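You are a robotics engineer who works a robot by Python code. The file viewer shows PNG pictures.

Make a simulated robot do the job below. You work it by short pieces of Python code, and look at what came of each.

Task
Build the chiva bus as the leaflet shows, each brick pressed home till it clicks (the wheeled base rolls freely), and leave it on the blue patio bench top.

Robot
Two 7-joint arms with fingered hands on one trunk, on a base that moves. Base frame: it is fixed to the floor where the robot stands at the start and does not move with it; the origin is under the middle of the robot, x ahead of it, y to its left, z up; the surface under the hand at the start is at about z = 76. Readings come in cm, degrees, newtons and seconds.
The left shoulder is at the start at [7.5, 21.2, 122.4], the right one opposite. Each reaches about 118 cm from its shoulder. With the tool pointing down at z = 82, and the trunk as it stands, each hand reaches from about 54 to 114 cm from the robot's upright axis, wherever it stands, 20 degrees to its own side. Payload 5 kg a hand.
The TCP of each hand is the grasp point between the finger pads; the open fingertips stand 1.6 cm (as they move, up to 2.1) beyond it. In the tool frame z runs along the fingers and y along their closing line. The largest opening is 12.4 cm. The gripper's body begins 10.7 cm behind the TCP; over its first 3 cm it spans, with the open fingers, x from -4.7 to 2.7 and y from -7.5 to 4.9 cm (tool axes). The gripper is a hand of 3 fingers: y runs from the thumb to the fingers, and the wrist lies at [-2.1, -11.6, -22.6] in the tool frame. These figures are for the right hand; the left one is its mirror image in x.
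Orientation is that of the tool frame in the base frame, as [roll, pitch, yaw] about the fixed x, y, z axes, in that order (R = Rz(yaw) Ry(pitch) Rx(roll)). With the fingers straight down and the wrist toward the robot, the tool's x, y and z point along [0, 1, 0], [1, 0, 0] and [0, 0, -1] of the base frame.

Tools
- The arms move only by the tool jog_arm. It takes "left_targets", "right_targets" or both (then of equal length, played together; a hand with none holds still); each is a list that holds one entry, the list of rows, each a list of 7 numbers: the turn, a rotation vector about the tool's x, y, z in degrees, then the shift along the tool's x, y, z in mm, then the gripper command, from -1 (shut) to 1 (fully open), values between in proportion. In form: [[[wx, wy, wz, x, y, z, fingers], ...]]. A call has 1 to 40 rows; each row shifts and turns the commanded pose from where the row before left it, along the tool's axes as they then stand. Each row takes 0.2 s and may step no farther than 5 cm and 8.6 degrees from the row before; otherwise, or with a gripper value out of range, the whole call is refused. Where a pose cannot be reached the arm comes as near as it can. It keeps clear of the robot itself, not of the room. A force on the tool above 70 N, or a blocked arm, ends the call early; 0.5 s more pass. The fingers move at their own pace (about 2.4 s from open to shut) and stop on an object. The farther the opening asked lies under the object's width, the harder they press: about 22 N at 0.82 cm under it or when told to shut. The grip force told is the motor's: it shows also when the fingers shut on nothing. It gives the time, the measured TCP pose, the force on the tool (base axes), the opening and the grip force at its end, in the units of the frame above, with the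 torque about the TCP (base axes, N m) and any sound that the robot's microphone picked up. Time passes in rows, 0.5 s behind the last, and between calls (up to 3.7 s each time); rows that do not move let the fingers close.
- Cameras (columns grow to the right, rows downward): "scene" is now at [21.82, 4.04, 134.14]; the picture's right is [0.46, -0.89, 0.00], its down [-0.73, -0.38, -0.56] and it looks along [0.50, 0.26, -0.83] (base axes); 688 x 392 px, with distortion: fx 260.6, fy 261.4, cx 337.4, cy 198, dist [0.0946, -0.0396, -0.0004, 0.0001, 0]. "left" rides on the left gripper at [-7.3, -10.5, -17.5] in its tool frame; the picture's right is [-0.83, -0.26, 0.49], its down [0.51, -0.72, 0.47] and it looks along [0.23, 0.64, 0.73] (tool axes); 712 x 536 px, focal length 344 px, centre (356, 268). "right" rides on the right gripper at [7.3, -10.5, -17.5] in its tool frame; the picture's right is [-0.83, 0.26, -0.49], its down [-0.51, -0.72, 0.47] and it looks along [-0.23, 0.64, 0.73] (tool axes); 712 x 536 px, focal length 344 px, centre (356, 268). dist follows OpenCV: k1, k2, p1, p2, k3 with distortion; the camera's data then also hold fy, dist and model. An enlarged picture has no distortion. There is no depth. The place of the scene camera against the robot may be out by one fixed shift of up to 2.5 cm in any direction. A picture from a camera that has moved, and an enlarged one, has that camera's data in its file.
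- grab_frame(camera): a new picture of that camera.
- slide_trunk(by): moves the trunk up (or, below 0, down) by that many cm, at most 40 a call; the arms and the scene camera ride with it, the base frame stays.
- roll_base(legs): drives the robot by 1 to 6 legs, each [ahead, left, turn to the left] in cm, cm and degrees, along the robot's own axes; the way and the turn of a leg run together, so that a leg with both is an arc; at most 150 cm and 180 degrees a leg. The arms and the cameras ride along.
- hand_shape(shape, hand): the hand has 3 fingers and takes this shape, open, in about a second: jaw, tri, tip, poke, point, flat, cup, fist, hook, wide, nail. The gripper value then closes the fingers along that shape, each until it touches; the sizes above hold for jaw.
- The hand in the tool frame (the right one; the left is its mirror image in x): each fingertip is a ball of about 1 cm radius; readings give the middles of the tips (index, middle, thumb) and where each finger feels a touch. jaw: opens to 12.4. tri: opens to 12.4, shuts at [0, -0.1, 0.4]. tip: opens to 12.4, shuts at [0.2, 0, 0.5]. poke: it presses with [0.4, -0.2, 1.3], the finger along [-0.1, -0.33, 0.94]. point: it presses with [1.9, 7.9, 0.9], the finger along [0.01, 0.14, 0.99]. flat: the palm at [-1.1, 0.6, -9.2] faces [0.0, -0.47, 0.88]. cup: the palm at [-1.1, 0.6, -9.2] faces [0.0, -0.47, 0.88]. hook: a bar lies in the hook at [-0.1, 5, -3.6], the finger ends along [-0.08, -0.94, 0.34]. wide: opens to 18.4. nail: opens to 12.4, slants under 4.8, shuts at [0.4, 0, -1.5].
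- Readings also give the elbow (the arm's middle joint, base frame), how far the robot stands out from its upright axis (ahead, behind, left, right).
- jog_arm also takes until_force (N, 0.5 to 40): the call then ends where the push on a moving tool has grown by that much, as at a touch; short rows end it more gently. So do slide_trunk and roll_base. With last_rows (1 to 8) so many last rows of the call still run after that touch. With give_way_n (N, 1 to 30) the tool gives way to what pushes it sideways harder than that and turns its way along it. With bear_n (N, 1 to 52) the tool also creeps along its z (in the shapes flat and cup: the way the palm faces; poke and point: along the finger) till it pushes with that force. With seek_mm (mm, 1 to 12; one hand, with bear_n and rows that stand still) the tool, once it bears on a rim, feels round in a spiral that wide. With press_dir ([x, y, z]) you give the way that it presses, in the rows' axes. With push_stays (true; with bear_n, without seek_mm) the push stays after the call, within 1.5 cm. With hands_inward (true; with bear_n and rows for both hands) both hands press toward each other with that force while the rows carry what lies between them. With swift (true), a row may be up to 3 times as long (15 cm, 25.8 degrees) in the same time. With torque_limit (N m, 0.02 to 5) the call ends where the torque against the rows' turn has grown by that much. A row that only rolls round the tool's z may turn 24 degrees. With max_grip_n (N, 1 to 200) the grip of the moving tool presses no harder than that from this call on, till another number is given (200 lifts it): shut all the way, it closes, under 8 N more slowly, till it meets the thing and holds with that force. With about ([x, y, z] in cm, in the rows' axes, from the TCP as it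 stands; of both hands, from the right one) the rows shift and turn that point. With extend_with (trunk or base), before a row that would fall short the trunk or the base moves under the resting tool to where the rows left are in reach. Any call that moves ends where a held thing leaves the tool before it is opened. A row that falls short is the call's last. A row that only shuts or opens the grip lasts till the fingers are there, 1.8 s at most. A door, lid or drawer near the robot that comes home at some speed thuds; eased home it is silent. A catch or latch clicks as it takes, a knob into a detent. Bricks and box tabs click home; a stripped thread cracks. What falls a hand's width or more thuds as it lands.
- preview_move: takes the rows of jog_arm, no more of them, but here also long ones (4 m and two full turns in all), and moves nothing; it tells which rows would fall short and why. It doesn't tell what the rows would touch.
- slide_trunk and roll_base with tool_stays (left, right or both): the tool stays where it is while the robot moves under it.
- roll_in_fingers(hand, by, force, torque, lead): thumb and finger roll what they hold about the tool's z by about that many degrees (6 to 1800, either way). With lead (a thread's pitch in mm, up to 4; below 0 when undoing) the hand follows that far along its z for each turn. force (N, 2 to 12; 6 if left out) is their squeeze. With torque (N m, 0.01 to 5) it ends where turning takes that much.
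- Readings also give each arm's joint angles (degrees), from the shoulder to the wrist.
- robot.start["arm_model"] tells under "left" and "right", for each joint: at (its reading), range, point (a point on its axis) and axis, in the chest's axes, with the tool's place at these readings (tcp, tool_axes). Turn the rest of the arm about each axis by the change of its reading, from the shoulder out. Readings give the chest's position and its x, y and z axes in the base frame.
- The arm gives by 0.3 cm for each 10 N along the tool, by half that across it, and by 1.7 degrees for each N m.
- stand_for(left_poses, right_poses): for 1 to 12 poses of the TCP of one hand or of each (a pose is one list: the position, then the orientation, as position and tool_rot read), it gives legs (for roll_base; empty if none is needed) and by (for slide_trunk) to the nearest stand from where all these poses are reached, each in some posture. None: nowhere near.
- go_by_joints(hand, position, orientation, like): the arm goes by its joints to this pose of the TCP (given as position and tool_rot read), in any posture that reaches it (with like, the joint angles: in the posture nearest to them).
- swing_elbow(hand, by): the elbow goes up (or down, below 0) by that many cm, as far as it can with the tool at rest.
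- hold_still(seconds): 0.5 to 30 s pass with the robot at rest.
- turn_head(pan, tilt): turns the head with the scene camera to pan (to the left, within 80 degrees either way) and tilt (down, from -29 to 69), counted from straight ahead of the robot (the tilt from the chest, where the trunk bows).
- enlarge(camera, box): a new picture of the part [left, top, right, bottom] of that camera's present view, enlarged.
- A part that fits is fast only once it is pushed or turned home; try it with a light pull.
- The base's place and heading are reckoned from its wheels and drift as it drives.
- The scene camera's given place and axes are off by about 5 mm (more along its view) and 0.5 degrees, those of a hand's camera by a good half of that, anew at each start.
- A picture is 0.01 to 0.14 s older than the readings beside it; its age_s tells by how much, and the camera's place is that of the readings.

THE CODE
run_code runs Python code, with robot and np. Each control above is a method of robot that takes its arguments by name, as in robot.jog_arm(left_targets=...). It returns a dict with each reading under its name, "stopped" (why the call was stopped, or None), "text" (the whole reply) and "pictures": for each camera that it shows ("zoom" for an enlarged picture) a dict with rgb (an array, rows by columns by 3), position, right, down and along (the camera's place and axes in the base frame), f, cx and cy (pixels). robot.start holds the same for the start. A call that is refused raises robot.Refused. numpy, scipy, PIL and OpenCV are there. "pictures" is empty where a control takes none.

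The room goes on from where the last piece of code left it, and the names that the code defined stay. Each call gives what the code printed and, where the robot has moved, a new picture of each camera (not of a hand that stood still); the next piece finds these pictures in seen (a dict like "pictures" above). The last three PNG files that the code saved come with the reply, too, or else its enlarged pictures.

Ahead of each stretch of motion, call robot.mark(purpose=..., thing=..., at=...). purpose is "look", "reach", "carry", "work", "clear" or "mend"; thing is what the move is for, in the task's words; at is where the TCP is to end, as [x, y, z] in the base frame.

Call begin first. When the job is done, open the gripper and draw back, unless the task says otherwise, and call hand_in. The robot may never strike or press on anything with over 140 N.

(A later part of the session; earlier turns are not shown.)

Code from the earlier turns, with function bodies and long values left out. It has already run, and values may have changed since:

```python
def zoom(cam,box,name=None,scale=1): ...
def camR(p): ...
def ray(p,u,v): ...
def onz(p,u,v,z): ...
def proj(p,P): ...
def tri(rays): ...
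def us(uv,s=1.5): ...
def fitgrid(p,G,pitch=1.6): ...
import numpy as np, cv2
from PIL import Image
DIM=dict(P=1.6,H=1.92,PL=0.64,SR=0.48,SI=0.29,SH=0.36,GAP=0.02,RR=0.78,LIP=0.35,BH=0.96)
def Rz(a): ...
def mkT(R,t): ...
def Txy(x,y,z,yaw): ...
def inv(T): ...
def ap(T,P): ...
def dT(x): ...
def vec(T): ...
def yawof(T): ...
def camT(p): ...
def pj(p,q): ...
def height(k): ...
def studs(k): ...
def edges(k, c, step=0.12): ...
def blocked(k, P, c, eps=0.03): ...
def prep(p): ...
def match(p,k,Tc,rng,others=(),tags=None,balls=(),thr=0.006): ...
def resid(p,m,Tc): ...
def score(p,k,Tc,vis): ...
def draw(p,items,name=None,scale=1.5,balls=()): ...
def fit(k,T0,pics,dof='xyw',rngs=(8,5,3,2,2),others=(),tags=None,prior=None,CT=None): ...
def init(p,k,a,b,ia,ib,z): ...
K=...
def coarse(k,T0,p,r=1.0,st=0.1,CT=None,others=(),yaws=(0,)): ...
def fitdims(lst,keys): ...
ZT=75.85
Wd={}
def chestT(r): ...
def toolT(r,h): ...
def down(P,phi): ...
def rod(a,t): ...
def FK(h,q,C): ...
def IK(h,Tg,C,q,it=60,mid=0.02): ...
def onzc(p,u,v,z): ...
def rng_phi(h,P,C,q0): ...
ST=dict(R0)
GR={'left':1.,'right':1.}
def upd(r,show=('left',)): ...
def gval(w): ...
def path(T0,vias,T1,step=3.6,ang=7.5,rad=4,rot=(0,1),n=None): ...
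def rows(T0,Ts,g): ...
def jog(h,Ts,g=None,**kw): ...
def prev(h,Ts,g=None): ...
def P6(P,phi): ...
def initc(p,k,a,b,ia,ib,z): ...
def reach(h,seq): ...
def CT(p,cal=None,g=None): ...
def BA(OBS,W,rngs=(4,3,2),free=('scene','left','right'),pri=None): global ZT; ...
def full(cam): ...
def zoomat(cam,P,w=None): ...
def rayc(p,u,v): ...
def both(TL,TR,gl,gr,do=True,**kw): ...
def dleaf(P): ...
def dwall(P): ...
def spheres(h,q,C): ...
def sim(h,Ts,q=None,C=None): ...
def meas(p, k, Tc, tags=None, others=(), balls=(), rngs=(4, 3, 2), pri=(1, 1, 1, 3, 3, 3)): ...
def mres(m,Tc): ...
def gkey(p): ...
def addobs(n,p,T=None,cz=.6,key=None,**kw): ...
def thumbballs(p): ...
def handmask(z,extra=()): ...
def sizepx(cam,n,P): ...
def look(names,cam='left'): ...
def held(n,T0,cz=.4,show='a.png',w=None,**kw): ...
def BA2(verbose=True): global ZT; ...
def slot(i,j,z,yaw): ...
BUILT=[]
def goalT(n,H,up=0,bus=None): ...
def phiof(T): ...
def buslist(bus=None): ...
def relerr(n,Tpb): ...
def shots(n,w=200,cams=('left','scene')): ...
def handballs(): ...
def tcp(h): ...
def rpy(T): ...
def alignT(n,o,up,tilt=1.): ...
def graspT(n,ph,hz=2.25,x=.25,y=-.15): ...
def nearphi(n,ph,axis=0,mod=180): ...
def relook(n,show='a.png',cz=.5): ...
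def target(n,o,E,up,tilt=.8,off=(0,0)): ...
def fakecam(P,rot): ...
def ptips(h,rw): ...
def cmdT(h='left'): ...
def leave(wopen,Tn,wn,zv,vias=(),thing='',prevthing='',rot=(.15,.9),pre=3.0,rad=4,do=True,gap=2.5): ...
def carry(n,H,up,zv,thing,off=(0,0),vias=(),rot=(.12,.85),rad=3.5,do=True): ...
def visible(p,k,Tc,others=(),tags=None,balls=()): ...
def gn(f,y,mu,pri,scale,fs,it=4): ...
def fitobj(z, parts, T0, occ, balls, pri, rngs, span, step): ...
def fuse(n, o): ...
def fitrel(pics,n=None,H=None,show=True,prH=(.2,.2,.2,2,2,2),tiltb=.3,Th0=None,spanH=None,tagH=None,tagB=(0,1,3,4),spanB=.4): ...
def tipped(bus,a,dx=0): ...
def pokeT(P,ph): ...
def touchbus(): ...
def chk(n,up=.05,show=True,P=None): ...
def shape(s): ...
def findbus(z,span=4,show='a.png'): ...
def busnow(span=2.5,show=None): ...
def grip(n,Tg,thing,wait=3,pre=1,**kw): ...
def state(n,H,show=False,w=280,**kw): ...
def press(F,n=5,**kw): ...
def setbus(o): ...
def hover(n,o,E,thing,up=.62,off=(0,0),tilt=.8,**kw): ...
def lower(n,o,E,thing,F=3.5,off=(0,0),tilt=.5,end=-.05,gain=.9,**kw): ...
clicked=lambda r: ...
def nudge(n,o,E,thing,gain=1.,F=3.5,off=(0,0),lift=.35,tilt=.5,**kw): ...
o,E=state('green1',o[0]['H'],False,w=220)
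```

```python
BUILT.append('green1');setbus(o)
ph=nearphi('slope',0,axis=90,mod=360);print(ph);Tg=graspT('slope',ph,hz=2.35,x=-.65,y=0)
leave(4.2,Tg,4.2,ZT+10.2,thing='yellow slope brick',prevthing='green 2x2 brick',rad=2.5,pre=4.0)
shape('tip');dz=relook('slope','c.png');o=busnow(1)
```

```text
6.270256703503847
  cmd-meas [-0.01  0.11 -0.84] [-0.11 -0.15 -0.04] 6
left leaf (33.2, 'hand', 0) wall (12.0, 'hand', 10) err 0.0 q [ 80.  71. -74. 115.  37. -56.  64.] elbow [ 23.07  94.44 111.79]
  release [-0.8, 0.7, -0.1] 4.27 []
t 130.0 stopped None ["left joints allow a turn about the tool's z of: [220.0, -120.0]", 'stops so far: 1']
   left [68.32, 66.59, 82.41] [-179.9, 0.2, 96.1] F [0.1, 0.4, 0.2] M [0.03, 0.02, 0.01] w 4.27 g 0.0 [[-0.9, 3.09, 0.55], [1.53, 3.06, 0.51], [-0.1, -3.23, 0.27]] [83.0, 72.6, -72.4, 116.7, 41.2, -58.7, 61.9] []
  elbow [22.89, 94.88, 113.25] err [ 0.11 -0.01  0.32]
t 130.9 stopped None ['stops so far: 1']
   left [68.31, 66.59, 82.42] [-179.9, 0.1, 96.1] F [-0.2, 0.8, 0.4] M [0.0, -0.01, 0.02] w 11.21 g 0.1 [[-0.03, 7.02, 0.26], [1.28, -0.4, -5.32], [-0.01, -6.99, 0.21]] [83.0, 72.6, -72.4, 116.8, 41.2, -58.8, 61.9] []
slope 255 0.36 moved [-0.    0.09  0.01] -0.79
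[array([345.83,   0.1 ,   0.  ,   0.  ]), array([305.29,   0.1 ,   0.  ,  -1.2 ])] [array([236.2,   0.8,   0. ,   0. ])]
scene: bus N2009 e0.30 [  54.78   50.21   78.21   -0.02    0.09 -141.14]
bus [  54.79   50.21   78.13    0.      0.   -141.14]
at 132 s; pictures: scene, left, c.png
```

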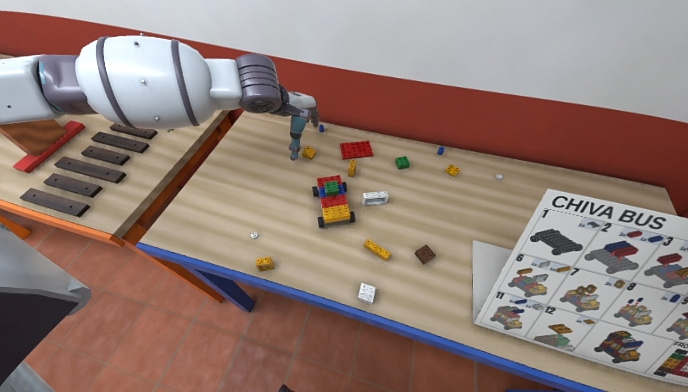

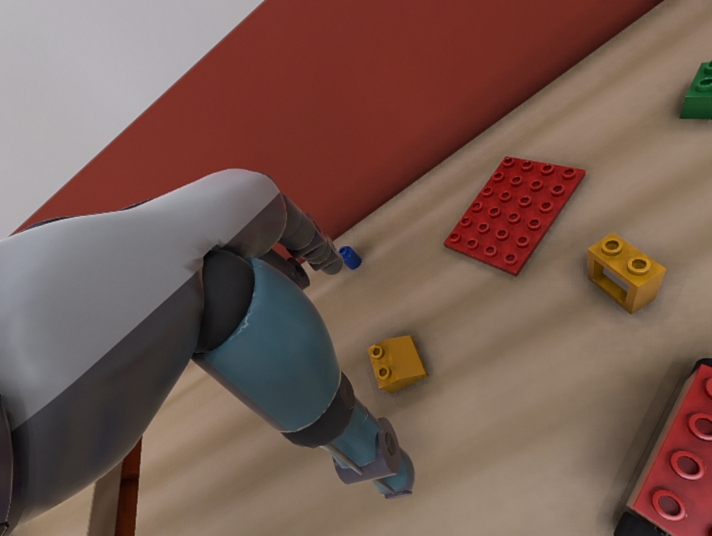

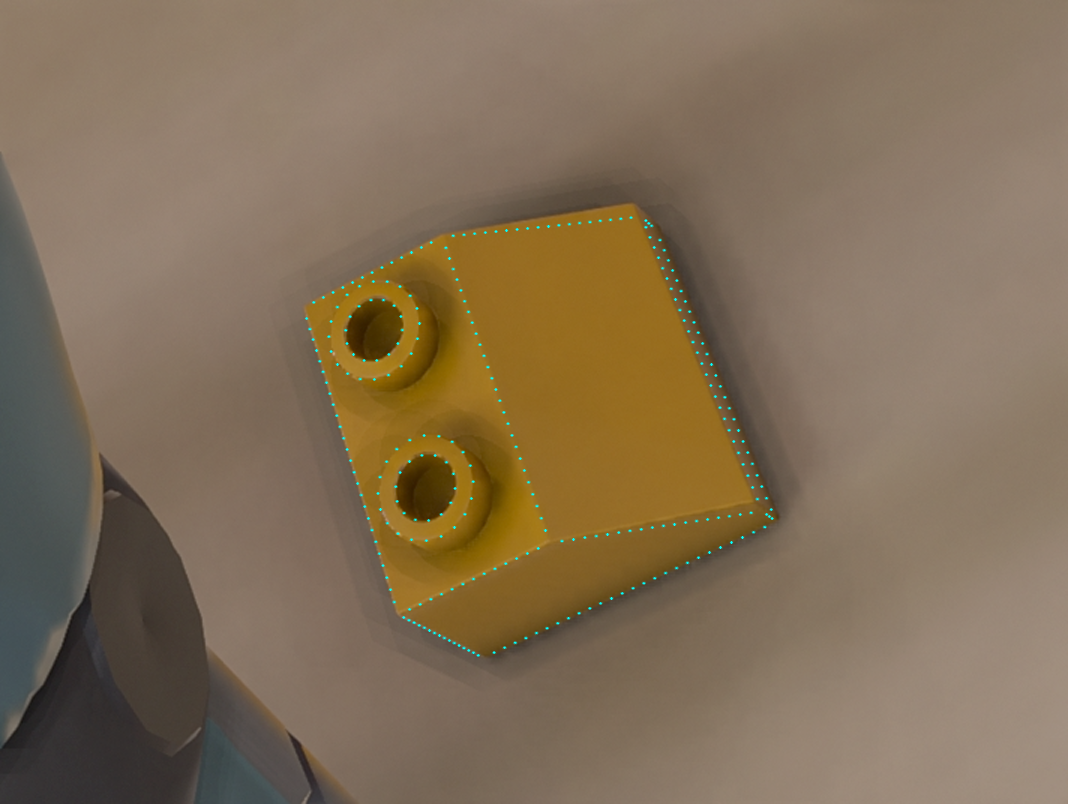

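```python
zz=zoomat('left',Wd['slope'][:3,3]+[0,0,1],125);handmask(zz);res=[]
for l in np.arange(.5,1.05,.05):
    DIM['LIP']=l;m=fitobj(zz,[(K['slope'],np.eye(4),None)],inv(CT(zz))@Wd['slope'],[],(),(.3,.3,.3,1,1,2),(5,3,2),.1,.03);v=visible(zz,K['slope'],m['Tc']);res.append((score(zz,K['slope'],m['Tc'],v),l,m['e']))
print(np.round(res,3));DIM['LIP']=max(res)[1]
dz=relook('slope','c.png',cz=.2)
Tg=graspT('slope',nearphi('slope',0,axis=90,mod=360),hz=2.33+dz*.7,x=-.55,y=-.05);GR['left']=gval(4.7)
def grip(n,Tg,thing,wait=3,pre=1,step=1.6,**kw):
    Tm=tcp('left');Ts=path(Tm,[],Tg,step=step)
    robot.mark(purpose='reach',thing=thing,at=[float(a) for a in Tg[:3,3]])
    rw=rows(Tm,Ts+[Tg]*(wait+pre),[GR['left']]*(len(Ts)+pre)+[-1]*wait);GR['left']=-1.
    return upd(robot.jog_arm(left_targets=[rw],**kw))
r=grip('slope',Tg,'yellow slope brick',step=.9);H=held('slope',Wd['slope'],show='a.png')
```

```text
[[0.31 0.5  0.34]
 [0.32 0.55 0.28]
 [0.32 0.6  0.46]
 [0.33 0.65 0.3 ]
 [0.33 0.7  0.32]
 [0.33 0.75 0.37]
 [0.32 0.8  0.41]
 [0.31 0.85 0.36]
 [0.3  0.9  0.33]
 [0.3  0.95 0.32]
 [0.3  1.   0.35]]
slope 279 0.23 moved [-0.04 -0.1   0.14] -0.11
t 137.8 stopped None ["left joints allow a turn about the tool's z of: [210.0, -120.0]", 'stops so far: 1']
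   left [68.07, 66.5, 78.03] [-179.9, 0.1, 95.7] F [-0.4, -0.1, -0.7] M [0.01, 0.0, 0.0] w 2.69 g 22.2 [[-0.24, 2.17, 0.47], [1.34, -0.47, -6.67], [-0.02, -2.28, 0.34]] [81.9, 71.6, -75.6, 114.6, 37.5, -55.2, 63.7] [('left_touch', [[-0.22, 1.65, 0.58], None, [0.04, -1.58, 0.23]])]
slope N 213 e 0.38 world [67.94 65.71 76.08] rpy [ -0.27  -0.04 -86.18] in tool [-0.7  -0.09  2.13] sd [0.01 0.01 0.02 0.14 0.15 0.1 ]
at 138 s; pictures: scene, left, c.png, a.png
```

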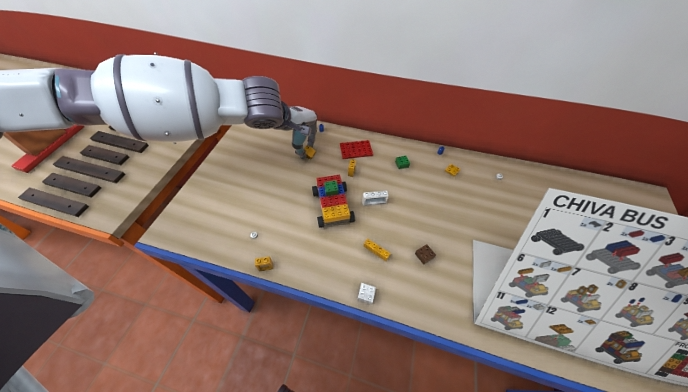

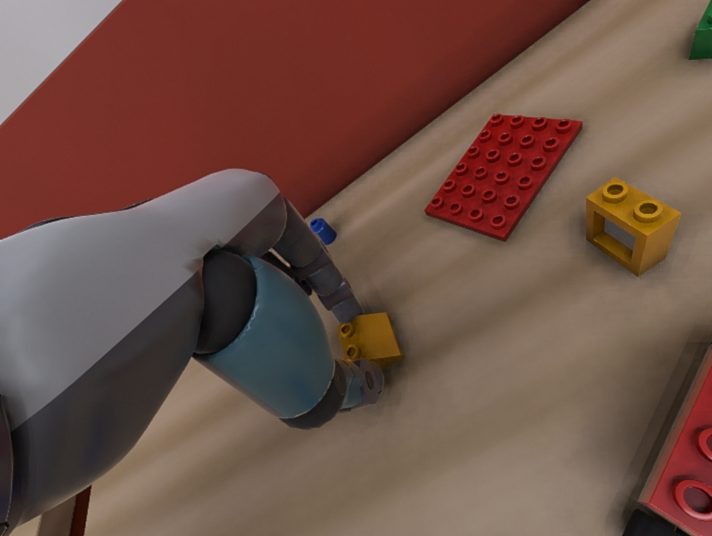

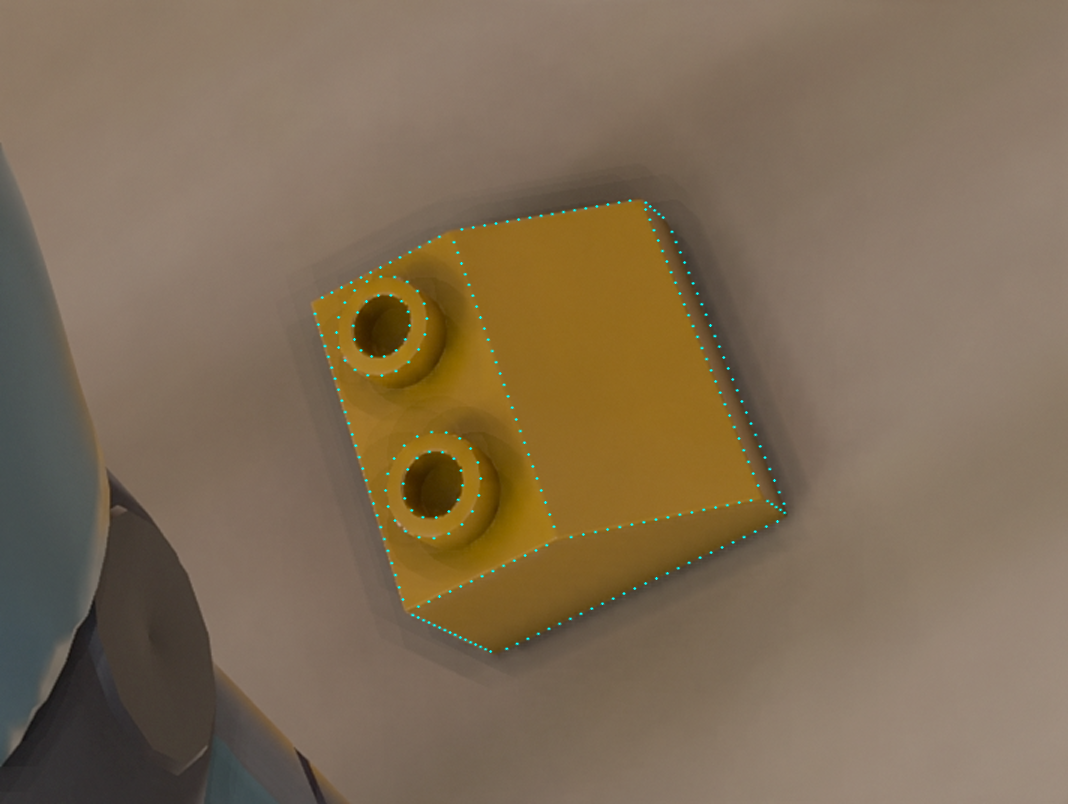

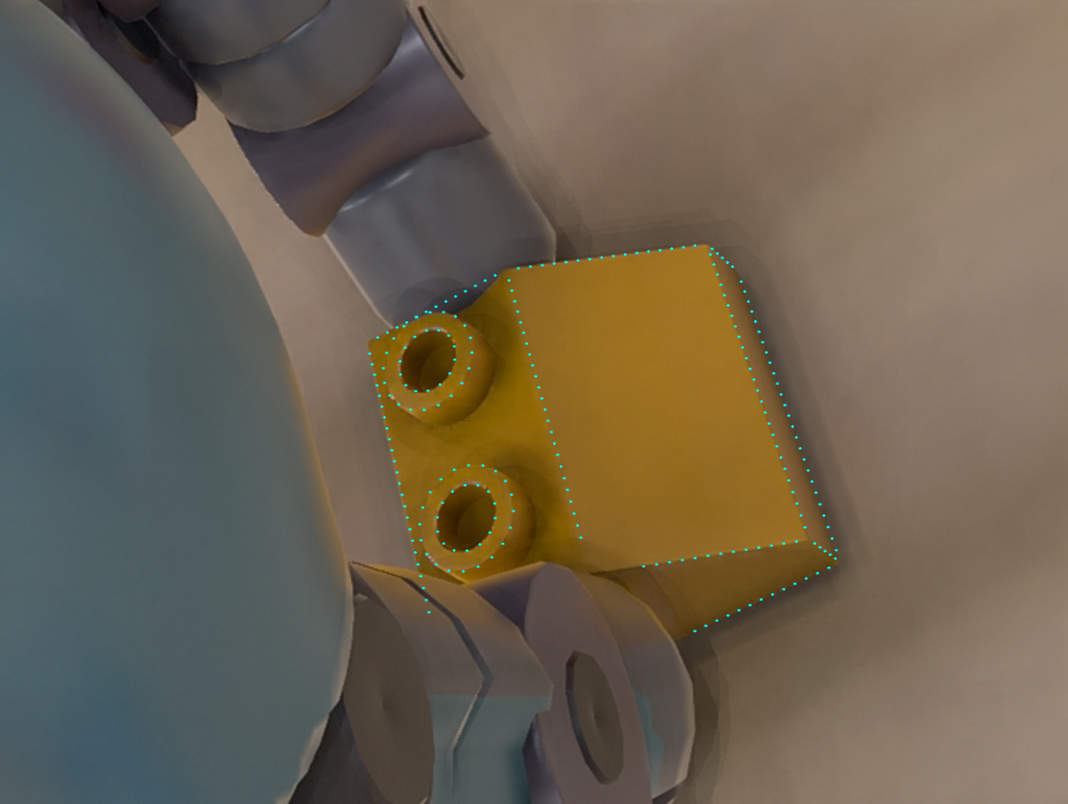

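```python
Pw=tcp('left')@H;T0=tcp('left');T1=T0@Txy(-.15,-.05,-.27,0)
robot.mark(purpose='mend',thing='yellow slope brick',at=list(T1[:3,3]))
r=jog('left',[T0,T1,T1],gval(3.9))
r=jog('left',[tcp('left')]*3,-1);H=held('slope',Pw,show='c.png')
if 2.25<H[2,3]<2.6:
    r=carry('slope',H,1.1,ZT+11.2,'yellow slope brick',rad=2.5)
    o,E=state('slope',H,True,w=220,tagH=None)
```

```text
t 139.4 stopped None ["left joints allow a turn about the tool's z of: [210.0, -120.0]", 'stops so far: 1']
   left [67.98, 66.36, 78.37] [-179.9, 0.1, 95.7] F [0.3, 0.1, -0.7] M [0.02, 0.01, 0.0] w 3.92 g 0.0 [[-0.11, 2.89, 0.44], [1.31, -0.37, -5.72], [0.03, -3.14, 0.35]] [82.0, 71.6, -75.5, 114.9, 37.6, -55.6, 63.8] []
t 141.1 stopped None ["left joints allow a turn about the tool's z of: [210.0, -120.0]", 'stops so far: 1']
   left [67.99, 66.35, 78.36] [-179.9, 0.1, 95.7] F [0.3, 0.3, -0.1] M [0.01, -0.02, -0.01] w 2.64 g 22.2 [[-0.16, 2.22, 0.48], [1.16, -0.35, -6.76], [0.04, -2.41, 0.27]] [82.1, 71.5, -75.5, 114.9, 37.6, -55.6, 63.8] [('left_touch', [[-0.06, 1.57, 0.48], None, [-0.02, -1.66, 0.27]])]
slope N 206 e 0.32 world [68.03 65.88 76.01] rpy [  0.36   0.21 -87.57] in tool [-0.5  -0.14  2.37] sd [0.01 0.01 0.02 0.15 0.15 0.1 ]
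  cmd-meas [-0.16 -0.09 -0.08] [-0.1   0.06  0.24] 6
left leaf (29.9, 'hand', 11) wall (12.1, 'hand', 0) err 0.0 q [ 84.  73. -76. 136.  57. -49.  20.] elbow [ 22.71  94.85 113.14]
phi -47.89062974215556 13
t 144.1 stopped None ["left joints allow a turn about the tool's z of: [210.0, -130.0]", 'stops so far: 1']
   left [51.49, 47.48, 84.37] [-179.3, 0.2, 42.2] F [0.2, 0.2, 1.0] M [0.02, 0.01, -0.03] w 2.6 g 22.4 [[-0.16, 2.22, 0.48], [1.2, -0.33, -7.13], [0.04, -2.41, 0.27]] [85.4, 72.6, -78.2, 136.1, 56.9, -48.7, 20.9] [('left_touch', [[-0.16, 1.53, 0.49], None, [-0.07, -1.66, 0.33]])]
  elbow [22.96, 95.02, 113.43] err [ 0.07 -0.05  0.06]
left: bus N355 e0.32 [  54.88   50.25   78.37    0.17   -0.1  -141.12] | part N183 e0.24 off [ 0.14  0.03  0.97 -0.37 -0.19  1.05] in tool [-0.56 -0.18  2.31]
scene: bus N532 e0.42 [  54.79   50.22   78.21   -0.17   -0.09 -141.06] | part N212 e0.19 off [ 0.16  0.    1.06 -0.52  0.27  1.05] in tool [-0.68 -0.22  2.38]
fused [ 0.13  0.02  0.98 -0.43 -0.24  1.07] sd [0.02 0.02 0.03 0.23 0.23 0.18] chi2 8.7
at 144 s; pictures: scene, left, c.png, a.png, b.png
```

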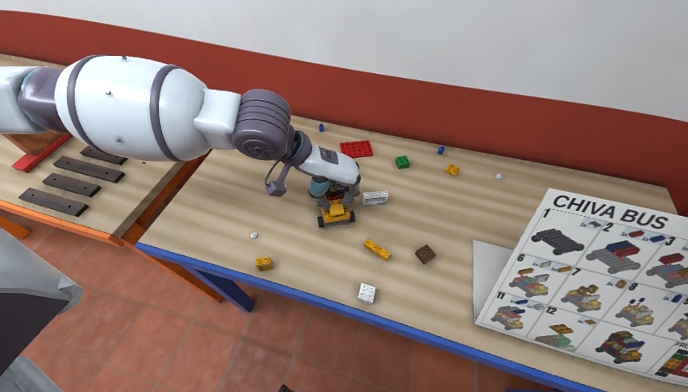

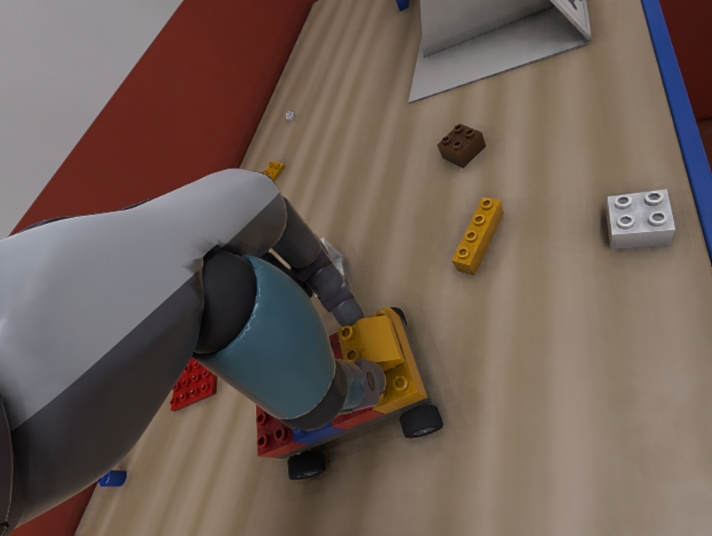

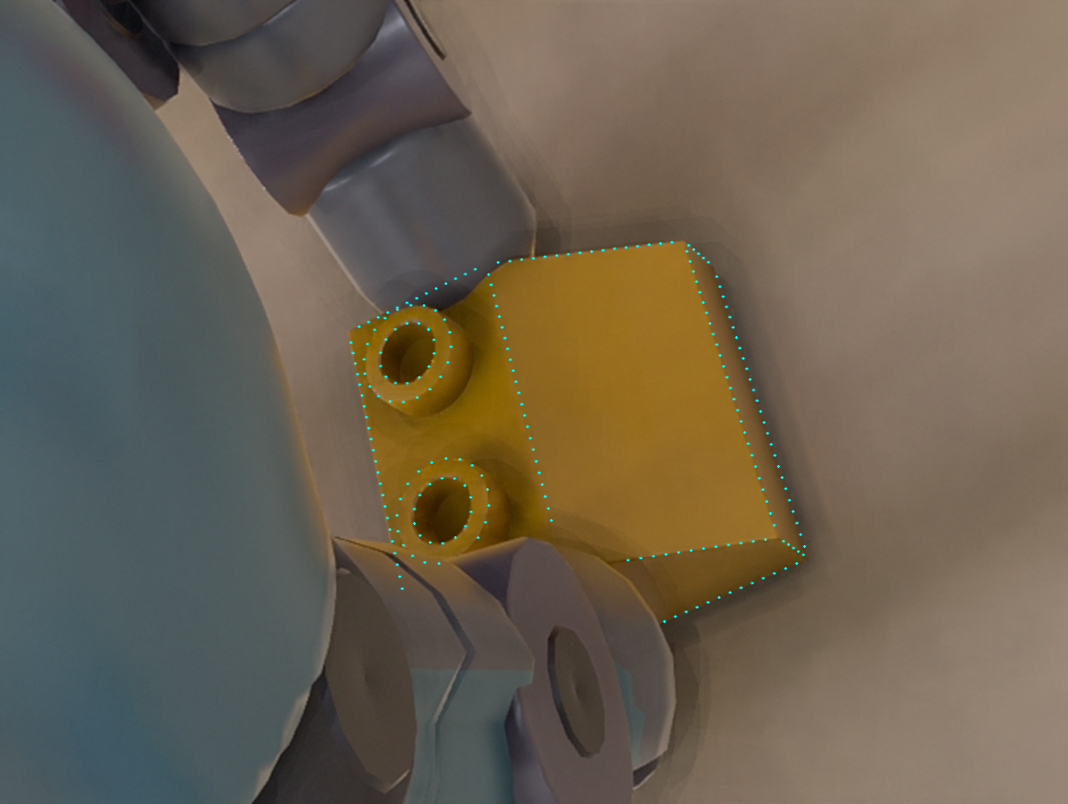

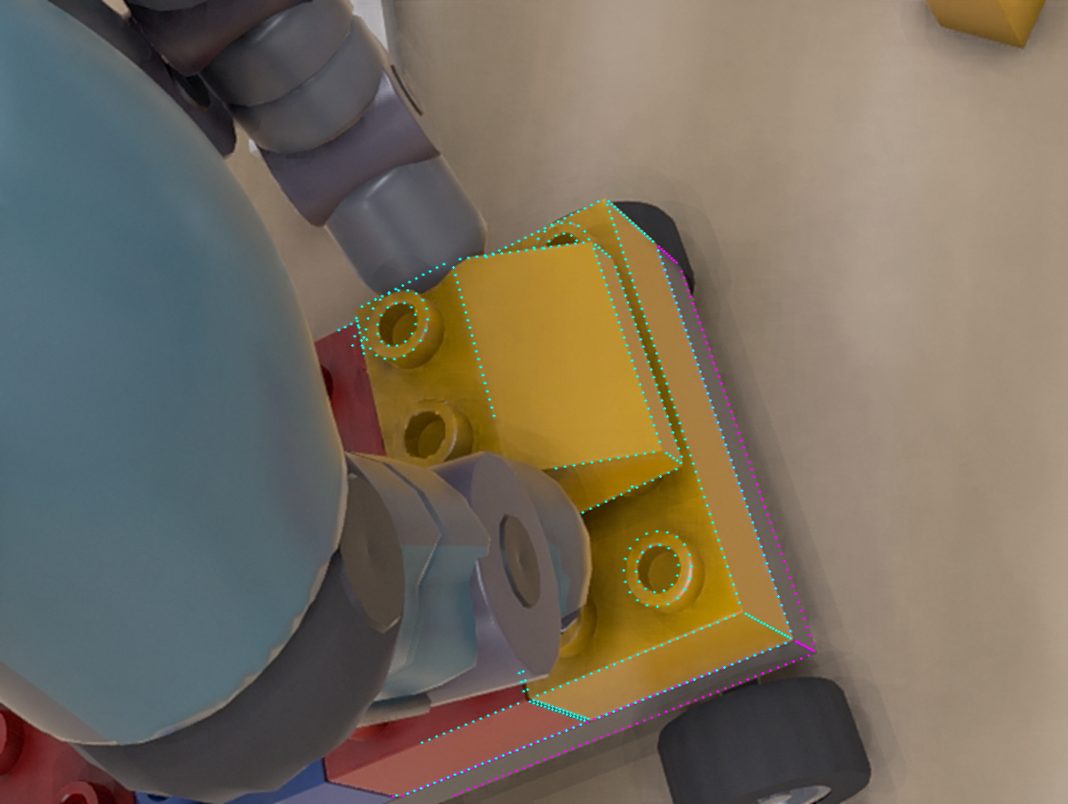

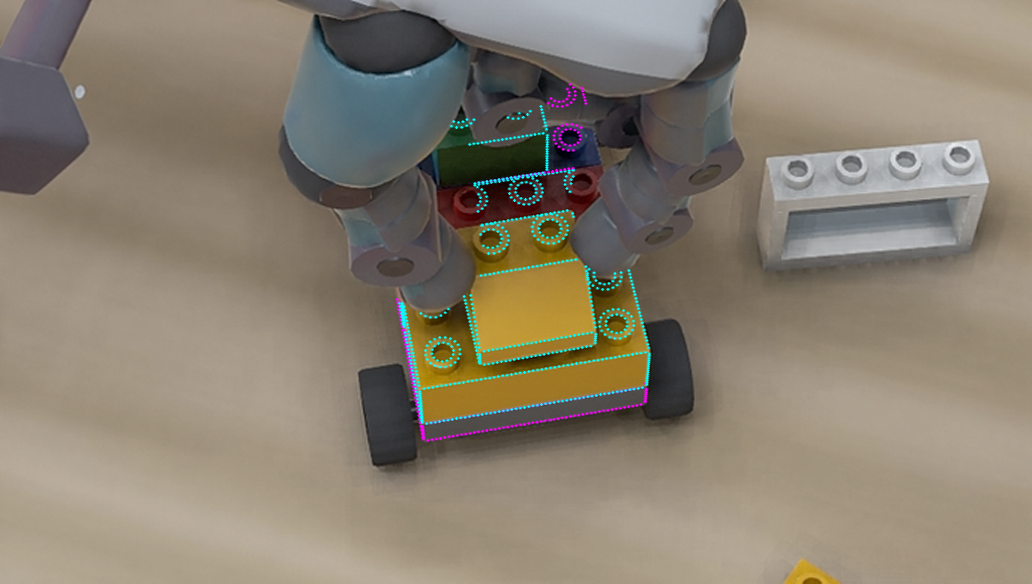

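```python
def hover(n,o,E,thing,up=.6,off=(0,0),tilt=.8,**kw):
    assert o[0]['chi']<60 and abs(E[0])<.9 and abs(E[1])<.9 and max(abs(E[3:5]))<7,'doubtful fit'
    setbus(o);T1,_=target(n,o,E,E[2]-.03,tilt,off);Ta,_=target(n,o,E,up,tilt,off)
    robot.mark(purpose='carry',thing=thing,at=[float(a) for a in Ta[:3,3]-[0,0,up]])
    jog('left',[T1]+path(T1,[],Ta,n=3));return state(n,o[0]['H'],**kw)
ok=lambda E,t=.075:np.hypot(*E[:2])<t and E[2]<.365
o,E=hover('slope',o,E,'yellow slope brick',w=220)
o,E=lower('slope',o,E,'yellow slope brick',w=220)
if ok(E):
    r=press(18,6);o,E=state('slope',o[0]['H'],True,w=220,prH=(.2,.2,.2,4,4,2));print(touchbus())
```

```text
t 145.0 stopped None ["left joints allow a turn about the tool's z of: [210.0, -130.0]", 'stops so far: 1']
   left [51.7, 47.57, 84.2] [-179.8, 0.3, 41.0] F [0.4, 0.0, -0.7] M [-0.03, 0.03, 0.0] w 2.6 g 21.6 [[-0.16, 2.22, 0.48], [1.2, -0.33, -7.13], [0.04, -2.41, 0.27]] [85.2, 72.8, -78.4, 135.5, 57.8, -47.3, 19.0] [('left_touch', [[-0.27, 1.55, 0.5], None, [-0.06, -1.61, 0.33]])]
left: bus N350 e0.33 [  54.84   50.28   78.27   -0.13   -0.26 -141.14] | part N145 e0.43 off [ 0.    0.04  0.77  0.03 -0.44 -0.04] in tool [-0.57 -0.2   2.29]
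scene: bus N525 e0.43 [  54.79   50.23   78.2    -0.25   -0.06 -141.06] | part N172 e0.30 off [-0.    0.06  0.84  0.62  0.48 -0.39] in tool [-0.66 -0.16  2.31]
fused [-0.02  0.06  0.75  0.03 -0.43 -0.04] sd [0.02 0.02 0.03 0.27 0.25 0.19] chi2 5.9
t 146.7 stopped stopped in row 6 (left hand): the force on the tool changed by as much as was asked; the commanded pose now lies on the row's line, as far along as the tool got ["left joints allow a turn about the tool's z of: [210.0, -130.0]", 'stops so far: 1', "stopped in row 6 (left hand): the force on the tool changed by as much as was asked; the commanded pose now lies on the row's line, as far along as the tool got"]
   left [51.63, 47.54, 83.47] [-179.9, -0.2, 41.1] F [0.0, 0.2, 0.7] M [-0.02, 0.0, 0.0] w 2.6 g 21.9 [[-0.16, 2.22, 0.48], [1.2, -0.33, -7.13], [0.04, -2.41, 0.27]] [84.6, 72.8, -78.5, 135.5, 56.5, -47.0, 19.3] [('left_touch', [[-0.14, 1.53, 0.54], None, [-0.1, -1.59, 0.34]])]
left: bus N365 e0.33 [  55.03   50.31   78.26    0.27    0.07 -141.23] | part N146 e0.33 off [ 0.05 -0.05  0.43 -0.39 -1.34  0.1 ] in tool [-0.64 -0.24  2.2 ]
scene: bus N485 e0.43 [  54.78   50.24   78.23   -0.32   -0.15 -141.06] | part N170 e0.31 off [ 0.01  0.01  0.38  1.    0.03 -0.5 ] in tool [-0.82 -0.23  2.26]
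fused [ 0.01  0.    0.32 -0.1  -1.18  0.08] sd [0.02 0.02 0.03 0.27 0.25 0.19] chi2 13.8
t 148.2 stopped None ["left joints allow a turn about the tool's z of: [210.0, -130.0]", 'heard: click', 'stops so far: 1']
   left [51.6, 47.55, 83.14] [179.9, -0.4, 41.1] F [-2.1, 2.0, 19.1] M [0.03, 0.05, 0.02] w 2.66 g 21.9 [[-0.16, 2.22, 0.48], [1.2, -0.33, -7.13], [0.04, -2.41, 0.27]] [84.0, 72.6, -78.5, 135.3, 55.7, -46.6, 19.4] [('left_touch', [[-0.21, 1.46, 0.48], None, [-0.11, -1.72, 0.34]])]
left: bus N350 e0.28 [  54.89   50.38   78.15    0.28    0.31 -141.26] | part N142 e0.33 off [ 0.04 -0.05  0.11 -0.32 -0.9   0.02] in tool [-0.61 -0.27  2.1 ]
scene: bus N444 e0.42 [  54.74   50.21   78.26   -0.19    0.25 -141.02] | part N172 e0.28 off [-0.02  0.02  0.03  0.65  0.11 -0.42] in tool [-0.77 -0.13  2.07]
fused [-0.    0.01  0.   -0.06 -0.74 -0.03] sd [0.02 0.02 0.03 0.27 0.25 0.19] chi2 11.1
[array([4.29, 1.59, 4.6 ]), None, array([ 4.32, -1.59,  4.74])]
at 148 s; pictures: scene, left, a.png, b.png
```

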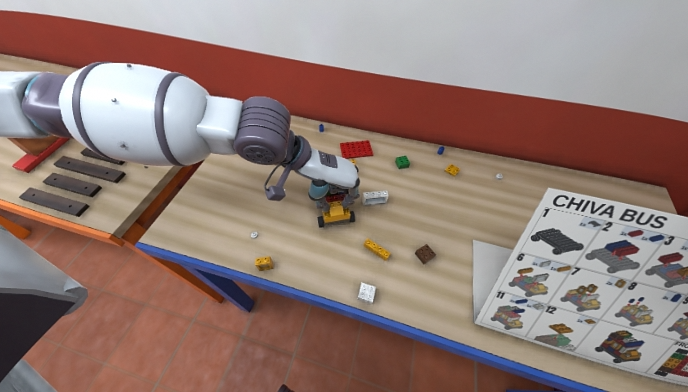

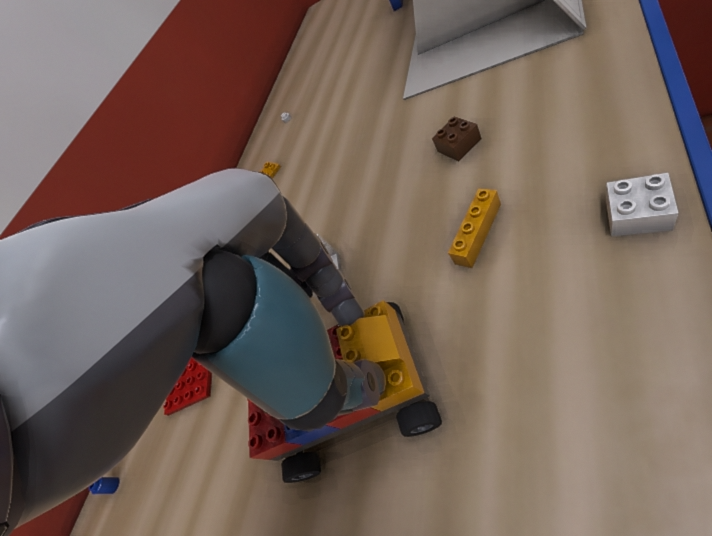

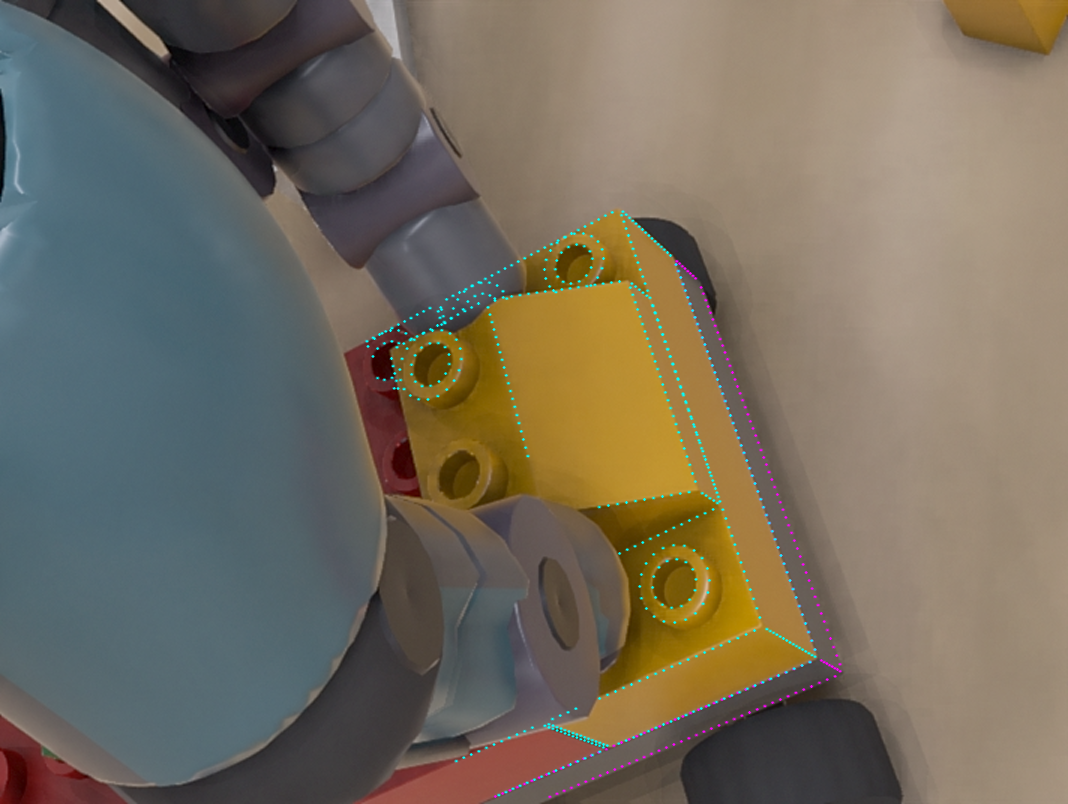

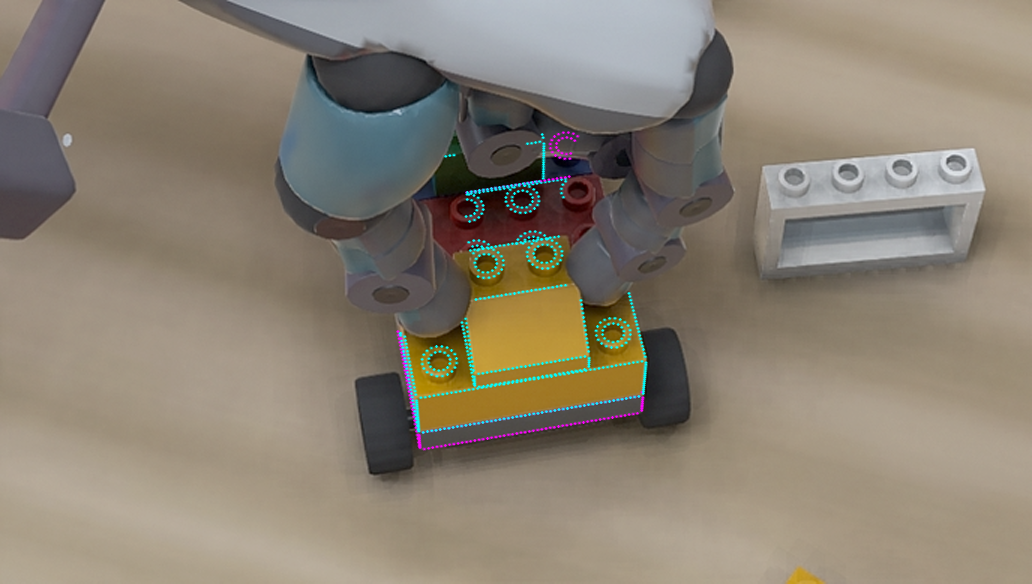

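```python
BUILT.append('slope');setbus(o)
Tg=graspT('wr1',-124,hz=.0,x=-.3,y=0)
leave(4.2,Tg,4.2,ZT+10.2,thing='white round plate',prevthing='yellow slope brick',rad=2.5,pre=4.2)
shape('nail');T0=tcp('left');T1=T0.copy();T1[2,3]-=1.0
r=jog('left',path(T0,[],T1,n=9),gval(2.6))
zz=zoomat('scene',tcp('left')[:3,3]+[0,0,0]);Image.fromarray(zz['rgb']).resize((1376,784),Image.LANCZOS).save('a.png')
zz=zoomat('left',tcp('left')[:3,3]+[0,0,0],170);Image.fromarray(zz['rgb']).resize((1068,804),Image.LANCZOS).save('b.png')
```

```text
cmd-meas [-0.14  0.   -0.78] [ 0.29 -0.27 -0.01] 5
left leaf (30.2, 'hand', 0) wall (30.1, 'fore', 13) err 0.0 q [ 77.  83. -80. 123. 108. -66. -96.] elbow [ 15.39  97.17 116.59]
  release [0.9, -0.2, 0.1] 4.22 []
t 153.4 stopped None ["left joints allow a turn about the tool's z of: [130.0, -70.0]", 'stops so far: 1']
   left [38.38, 63.1, 80.04] [-180.0, 0.0, -33.9] F [0.5, 0.1, -0.4] M [0.02, -0.03, 0.02] w 4.22 g 0.0 [[-0.15, 3.1, 0.53], [1.16, -0.45, -5.68], [-0.04, -3.15, 0.28]] [79.1, 84.9, -77.2, 126.0, 110.5, -69.0, -94.2] []
  elbow [14.46, 97.54, 118.1] err [ 0.16 -0.16  0.1 ]
t 154.3 stopped None ['stops so far: 1']
   left [38.39, 63.09, 80.05] [-180.0, -0.1, -33.9] F [-0.2, -0.1, 0.0] M [-0.02, -0.02, -0.02] w 12.17 g 0.0 [[-0.03, 7.01, 0.26], [1.16, -0.45, -5.68], [0.01, -7.12, 0.14]] [79.1, 84.9, -77.2, 126.0, 110.5, -69.0, -94.2] []
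t 158.4 stopped None ["left joints allow a turn about the tool's z of: [130.0, -70.0]", 'stops so far: 1']
   left [38.34, 63.12, 79.11] [-180.0, -0.1, -33.9] F [-0.6, -0.4, 0.4] M [0.01, -0.02, -0.02] w 2.67 g 0.1 [[-0.55, 2.31, -1.5], [1.29, -0.46, -5.62], [-0.37, -2.4, -1.71]] [78.3, 84.5, -77.5, 125.4, 109.9, -68.3, -94.8] []
at 158 s; pictures: scene, left, a.png, b.png
```

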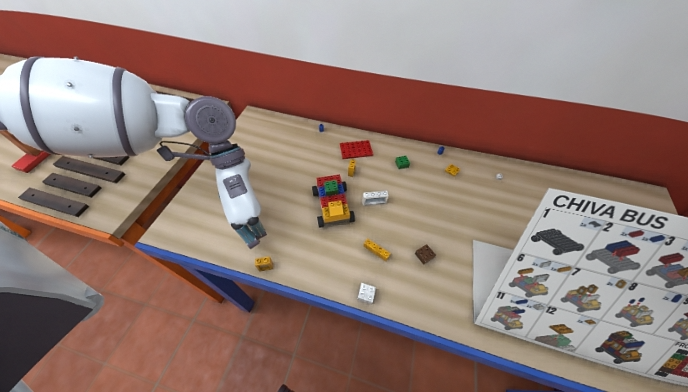

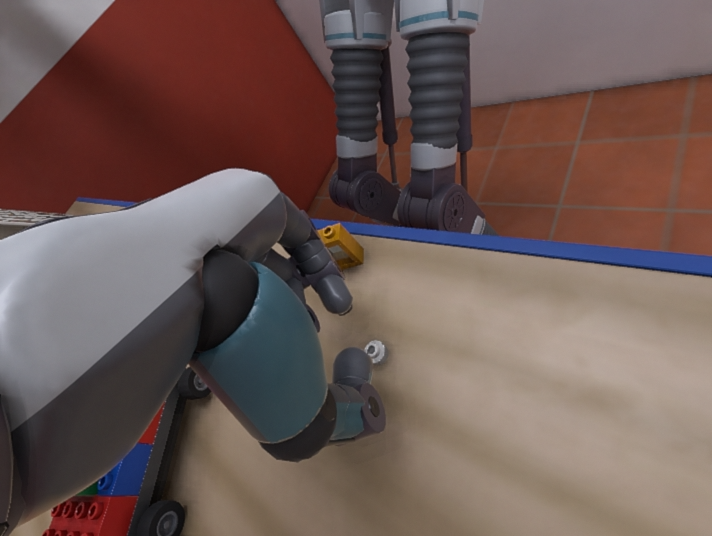

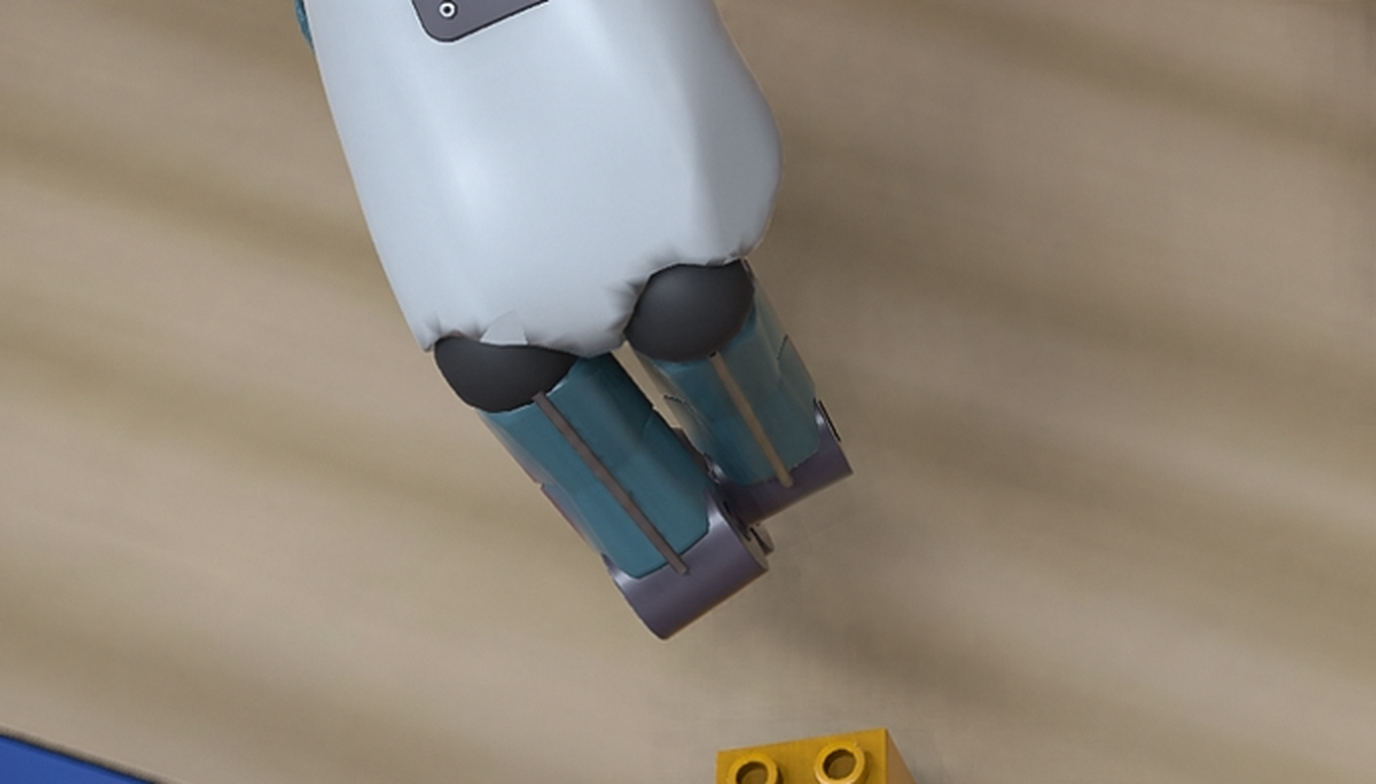

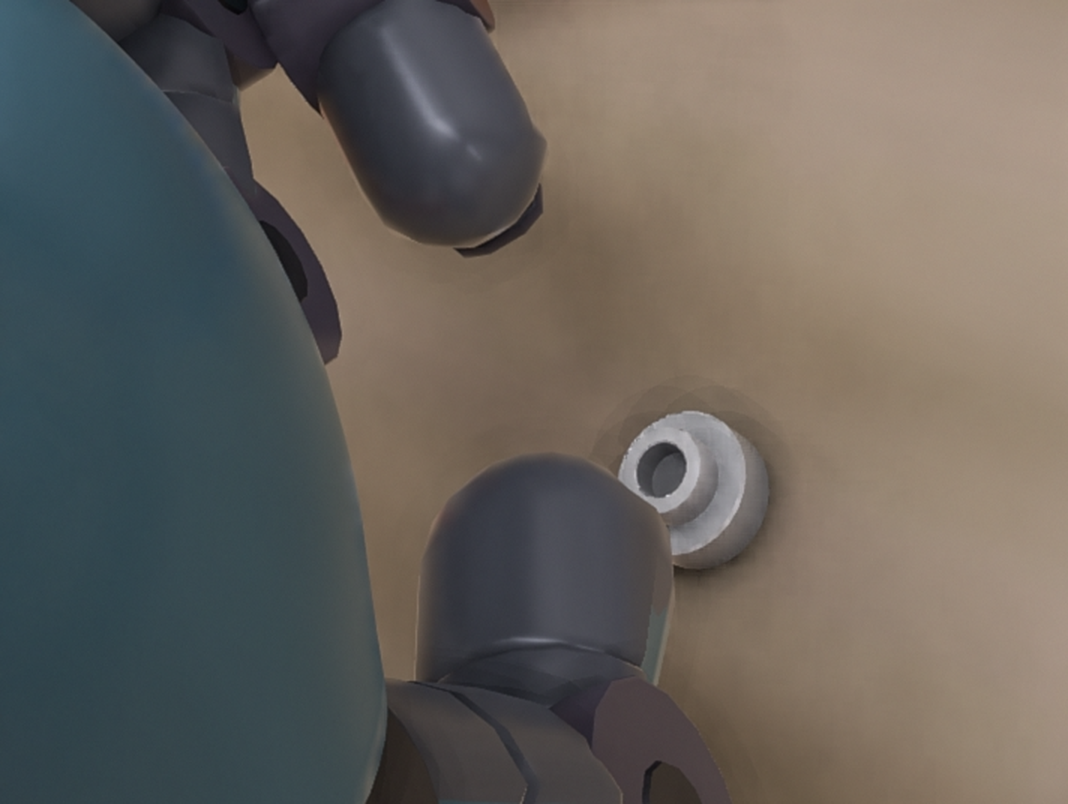

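```python
def handballs():
    t=np.array(ST['left_fingertips'],float);Bf=[];Bt=[];sh=ST['left_shape'];sl=sh=='nail' and t[0][2]<-.6
    for i in(0,1):
        for s,r in((0,1.05),(.3,1.1),(.6,1.3),(1,1.35),(1.5,1.4),(2,1.4)):
            if sl and i==0:Bf.append((t[i]+([0,2.4*s,-1.9*s] if s<=1 else [0,2.4+1.6*(s-1),-1.9-3*(s-1)]),r))
            elif i==1 and sh in('tip','nail'):Bf.append((t[i]+[0,2.2*s,.8*min(s,1)],r))
            else:Bf.append((t[i]+[0,.35*s,-3*s],r))
    for d,r in((([0,0,0],1.12),([0,.2,.25],.95),([0,-.9,-.6],1.2),([0,-1.8,-1.3],1.5),([0,-1.7,-2.5],1.4),([0,-1.5,-3.6],1.4)) if sl else (([0,0,0],1.2),([0,-.3,.5],1.1),([0,-.3,-.8],1.3),([0,-.5,-1.6],1.55),([0,-.4,-2.8],1.3),([0,-.4,-4],1.2))):Bt.append((t[2]+d,r))
    return Bf,Bt
def handmask(z,extra=()):
    if z['cam']!='left':return
    fl=full('left');s=z['f']/fl['f'];H,W_=z['rgb'].shape[:2];M=np.zeros((H,W_),np.uint8)
    cv=lambda P:((np.array(P,float)-[fl['cx'],fl['cy']])*s+[z['cx'],z['cy']])
    hsv=cv2.cvtColor(np.ascontiguousarray(z['rgb']),cv2.COLOR_RGB2HSV);teal=((hsv[...,0]>85)&(hsv[...,0]<106)&(hsv[...,1]>50)).astype(np.uint8)
    teal=cv2.dilate(cv2.morphologyEx(teal,cv2.MORPH_OPEN,np.ones((9,9),np.uint8)),np.ones((11,11),np.uint8))
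    cv2.fillPoly(M,[np.round(cv([(0,238),(130,205),(195,170),(255,165),(282,182),(290,215),(275,250),(300,290),(320,330),(328,375),(338,400),(335,435),(305,458),(270,445),(195,360),(100,480),(0,536)])).astype(np.int32)],1)
    for e in extra: cv2.fillPoly(M,[np.round(e).astype(np.int32)],1)
    z['mask']=(M>0)|(teal>0)
zz=zoomat('left',Wd['wr1'][:3,3]+[0,0,.5]);handmask(zz);Tt=inv(CT(zz))@tcp('left');Bf,Bt=handballs();bl=[(ap(Tt,c),r) for c,r in Bt];res=[]
for rr in np.arange(.66,.8,.01):
    DIM['RR']=rr;m=fitobj(zz,[(K['wr1'],np.eye(4),None)],inv(CT(zz))@Wd['wr1'],[],bl,(.4,.4,.05,.3,.3,.1),(6,4,3,2),.3,.05);res.append((score(zz,K['wr1'],m['Tc'],visible(zz,K['wr1'],m['Tc'],balls=bl)),rr,m['e'],*(CT(zz)@m['Tc'])[:3,3]))
print(np.round(res,3));DIM['RR']=max(res)[1]
m=fitobj(zz,[(K['wr1'],np.eye(4),None)],inv(CT(zz))@Wd['wr1'],[],bl,(.4,.4,.05,.3,.3,.1),(6,4,3,2),.3,.05)
im=draw(zz,[(K['wr1'],m['Tc'])],None,balls=bl)
for c,r in [(ap(Tt,c),r) for c,r in Bf+Bt]:u,v=pj(zz,c[None])[0]*1.5;cv2.circle(im,(int(u),int(v)),int(r*zz['f']/c[2]*1.5),(255,255,0),1)
Image.fromarray(im).save('a.png');print((inv(Tt)@m['Tc'])[:3,3])
```

```text
[[ 0.27  0.66  0.37 38.38 63.2  75.92]
 [ 0.27  0.67  0.21 38.37 63.22 75.94]
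 [ 0.27  0.68  0.25 38.37 63.22 75.95]
 [ 0.25  0.69  0.44 38.28 63.22 75.93]
 [ 0.29  0.7   0.5  38.34 63.31 76.03]
 [ 0.28  0.71  0.49 38.3  63.24 76.01]
 [ 0.28  0.72  0.63 38.3  63.24 76.  ]
 [ 0.3   0.73  0.72 38.32 63.29 76.09]
 [ 0.32  0.74  0.82 38.34 63.23 75.98]
 [ 0.35  0.75  0.87 38.34 63.24 76.03]
 [ 0.39  0.76  0.78 38.35 63.24 76.03]
 [ 0.4   0.77  0.59 38.35 63.19 75.95]
 [ 0.4   0.78  0.37 38.36 63.15 75.87]
 [ 0.4   0.79  0.2  38.37 63.07 75.75]
 [ 0.39  0.8   0.35 38.38 62.99 75.64]]
[-0.21 -0.03  3.33]
at 158 s; pictures: a.png
```

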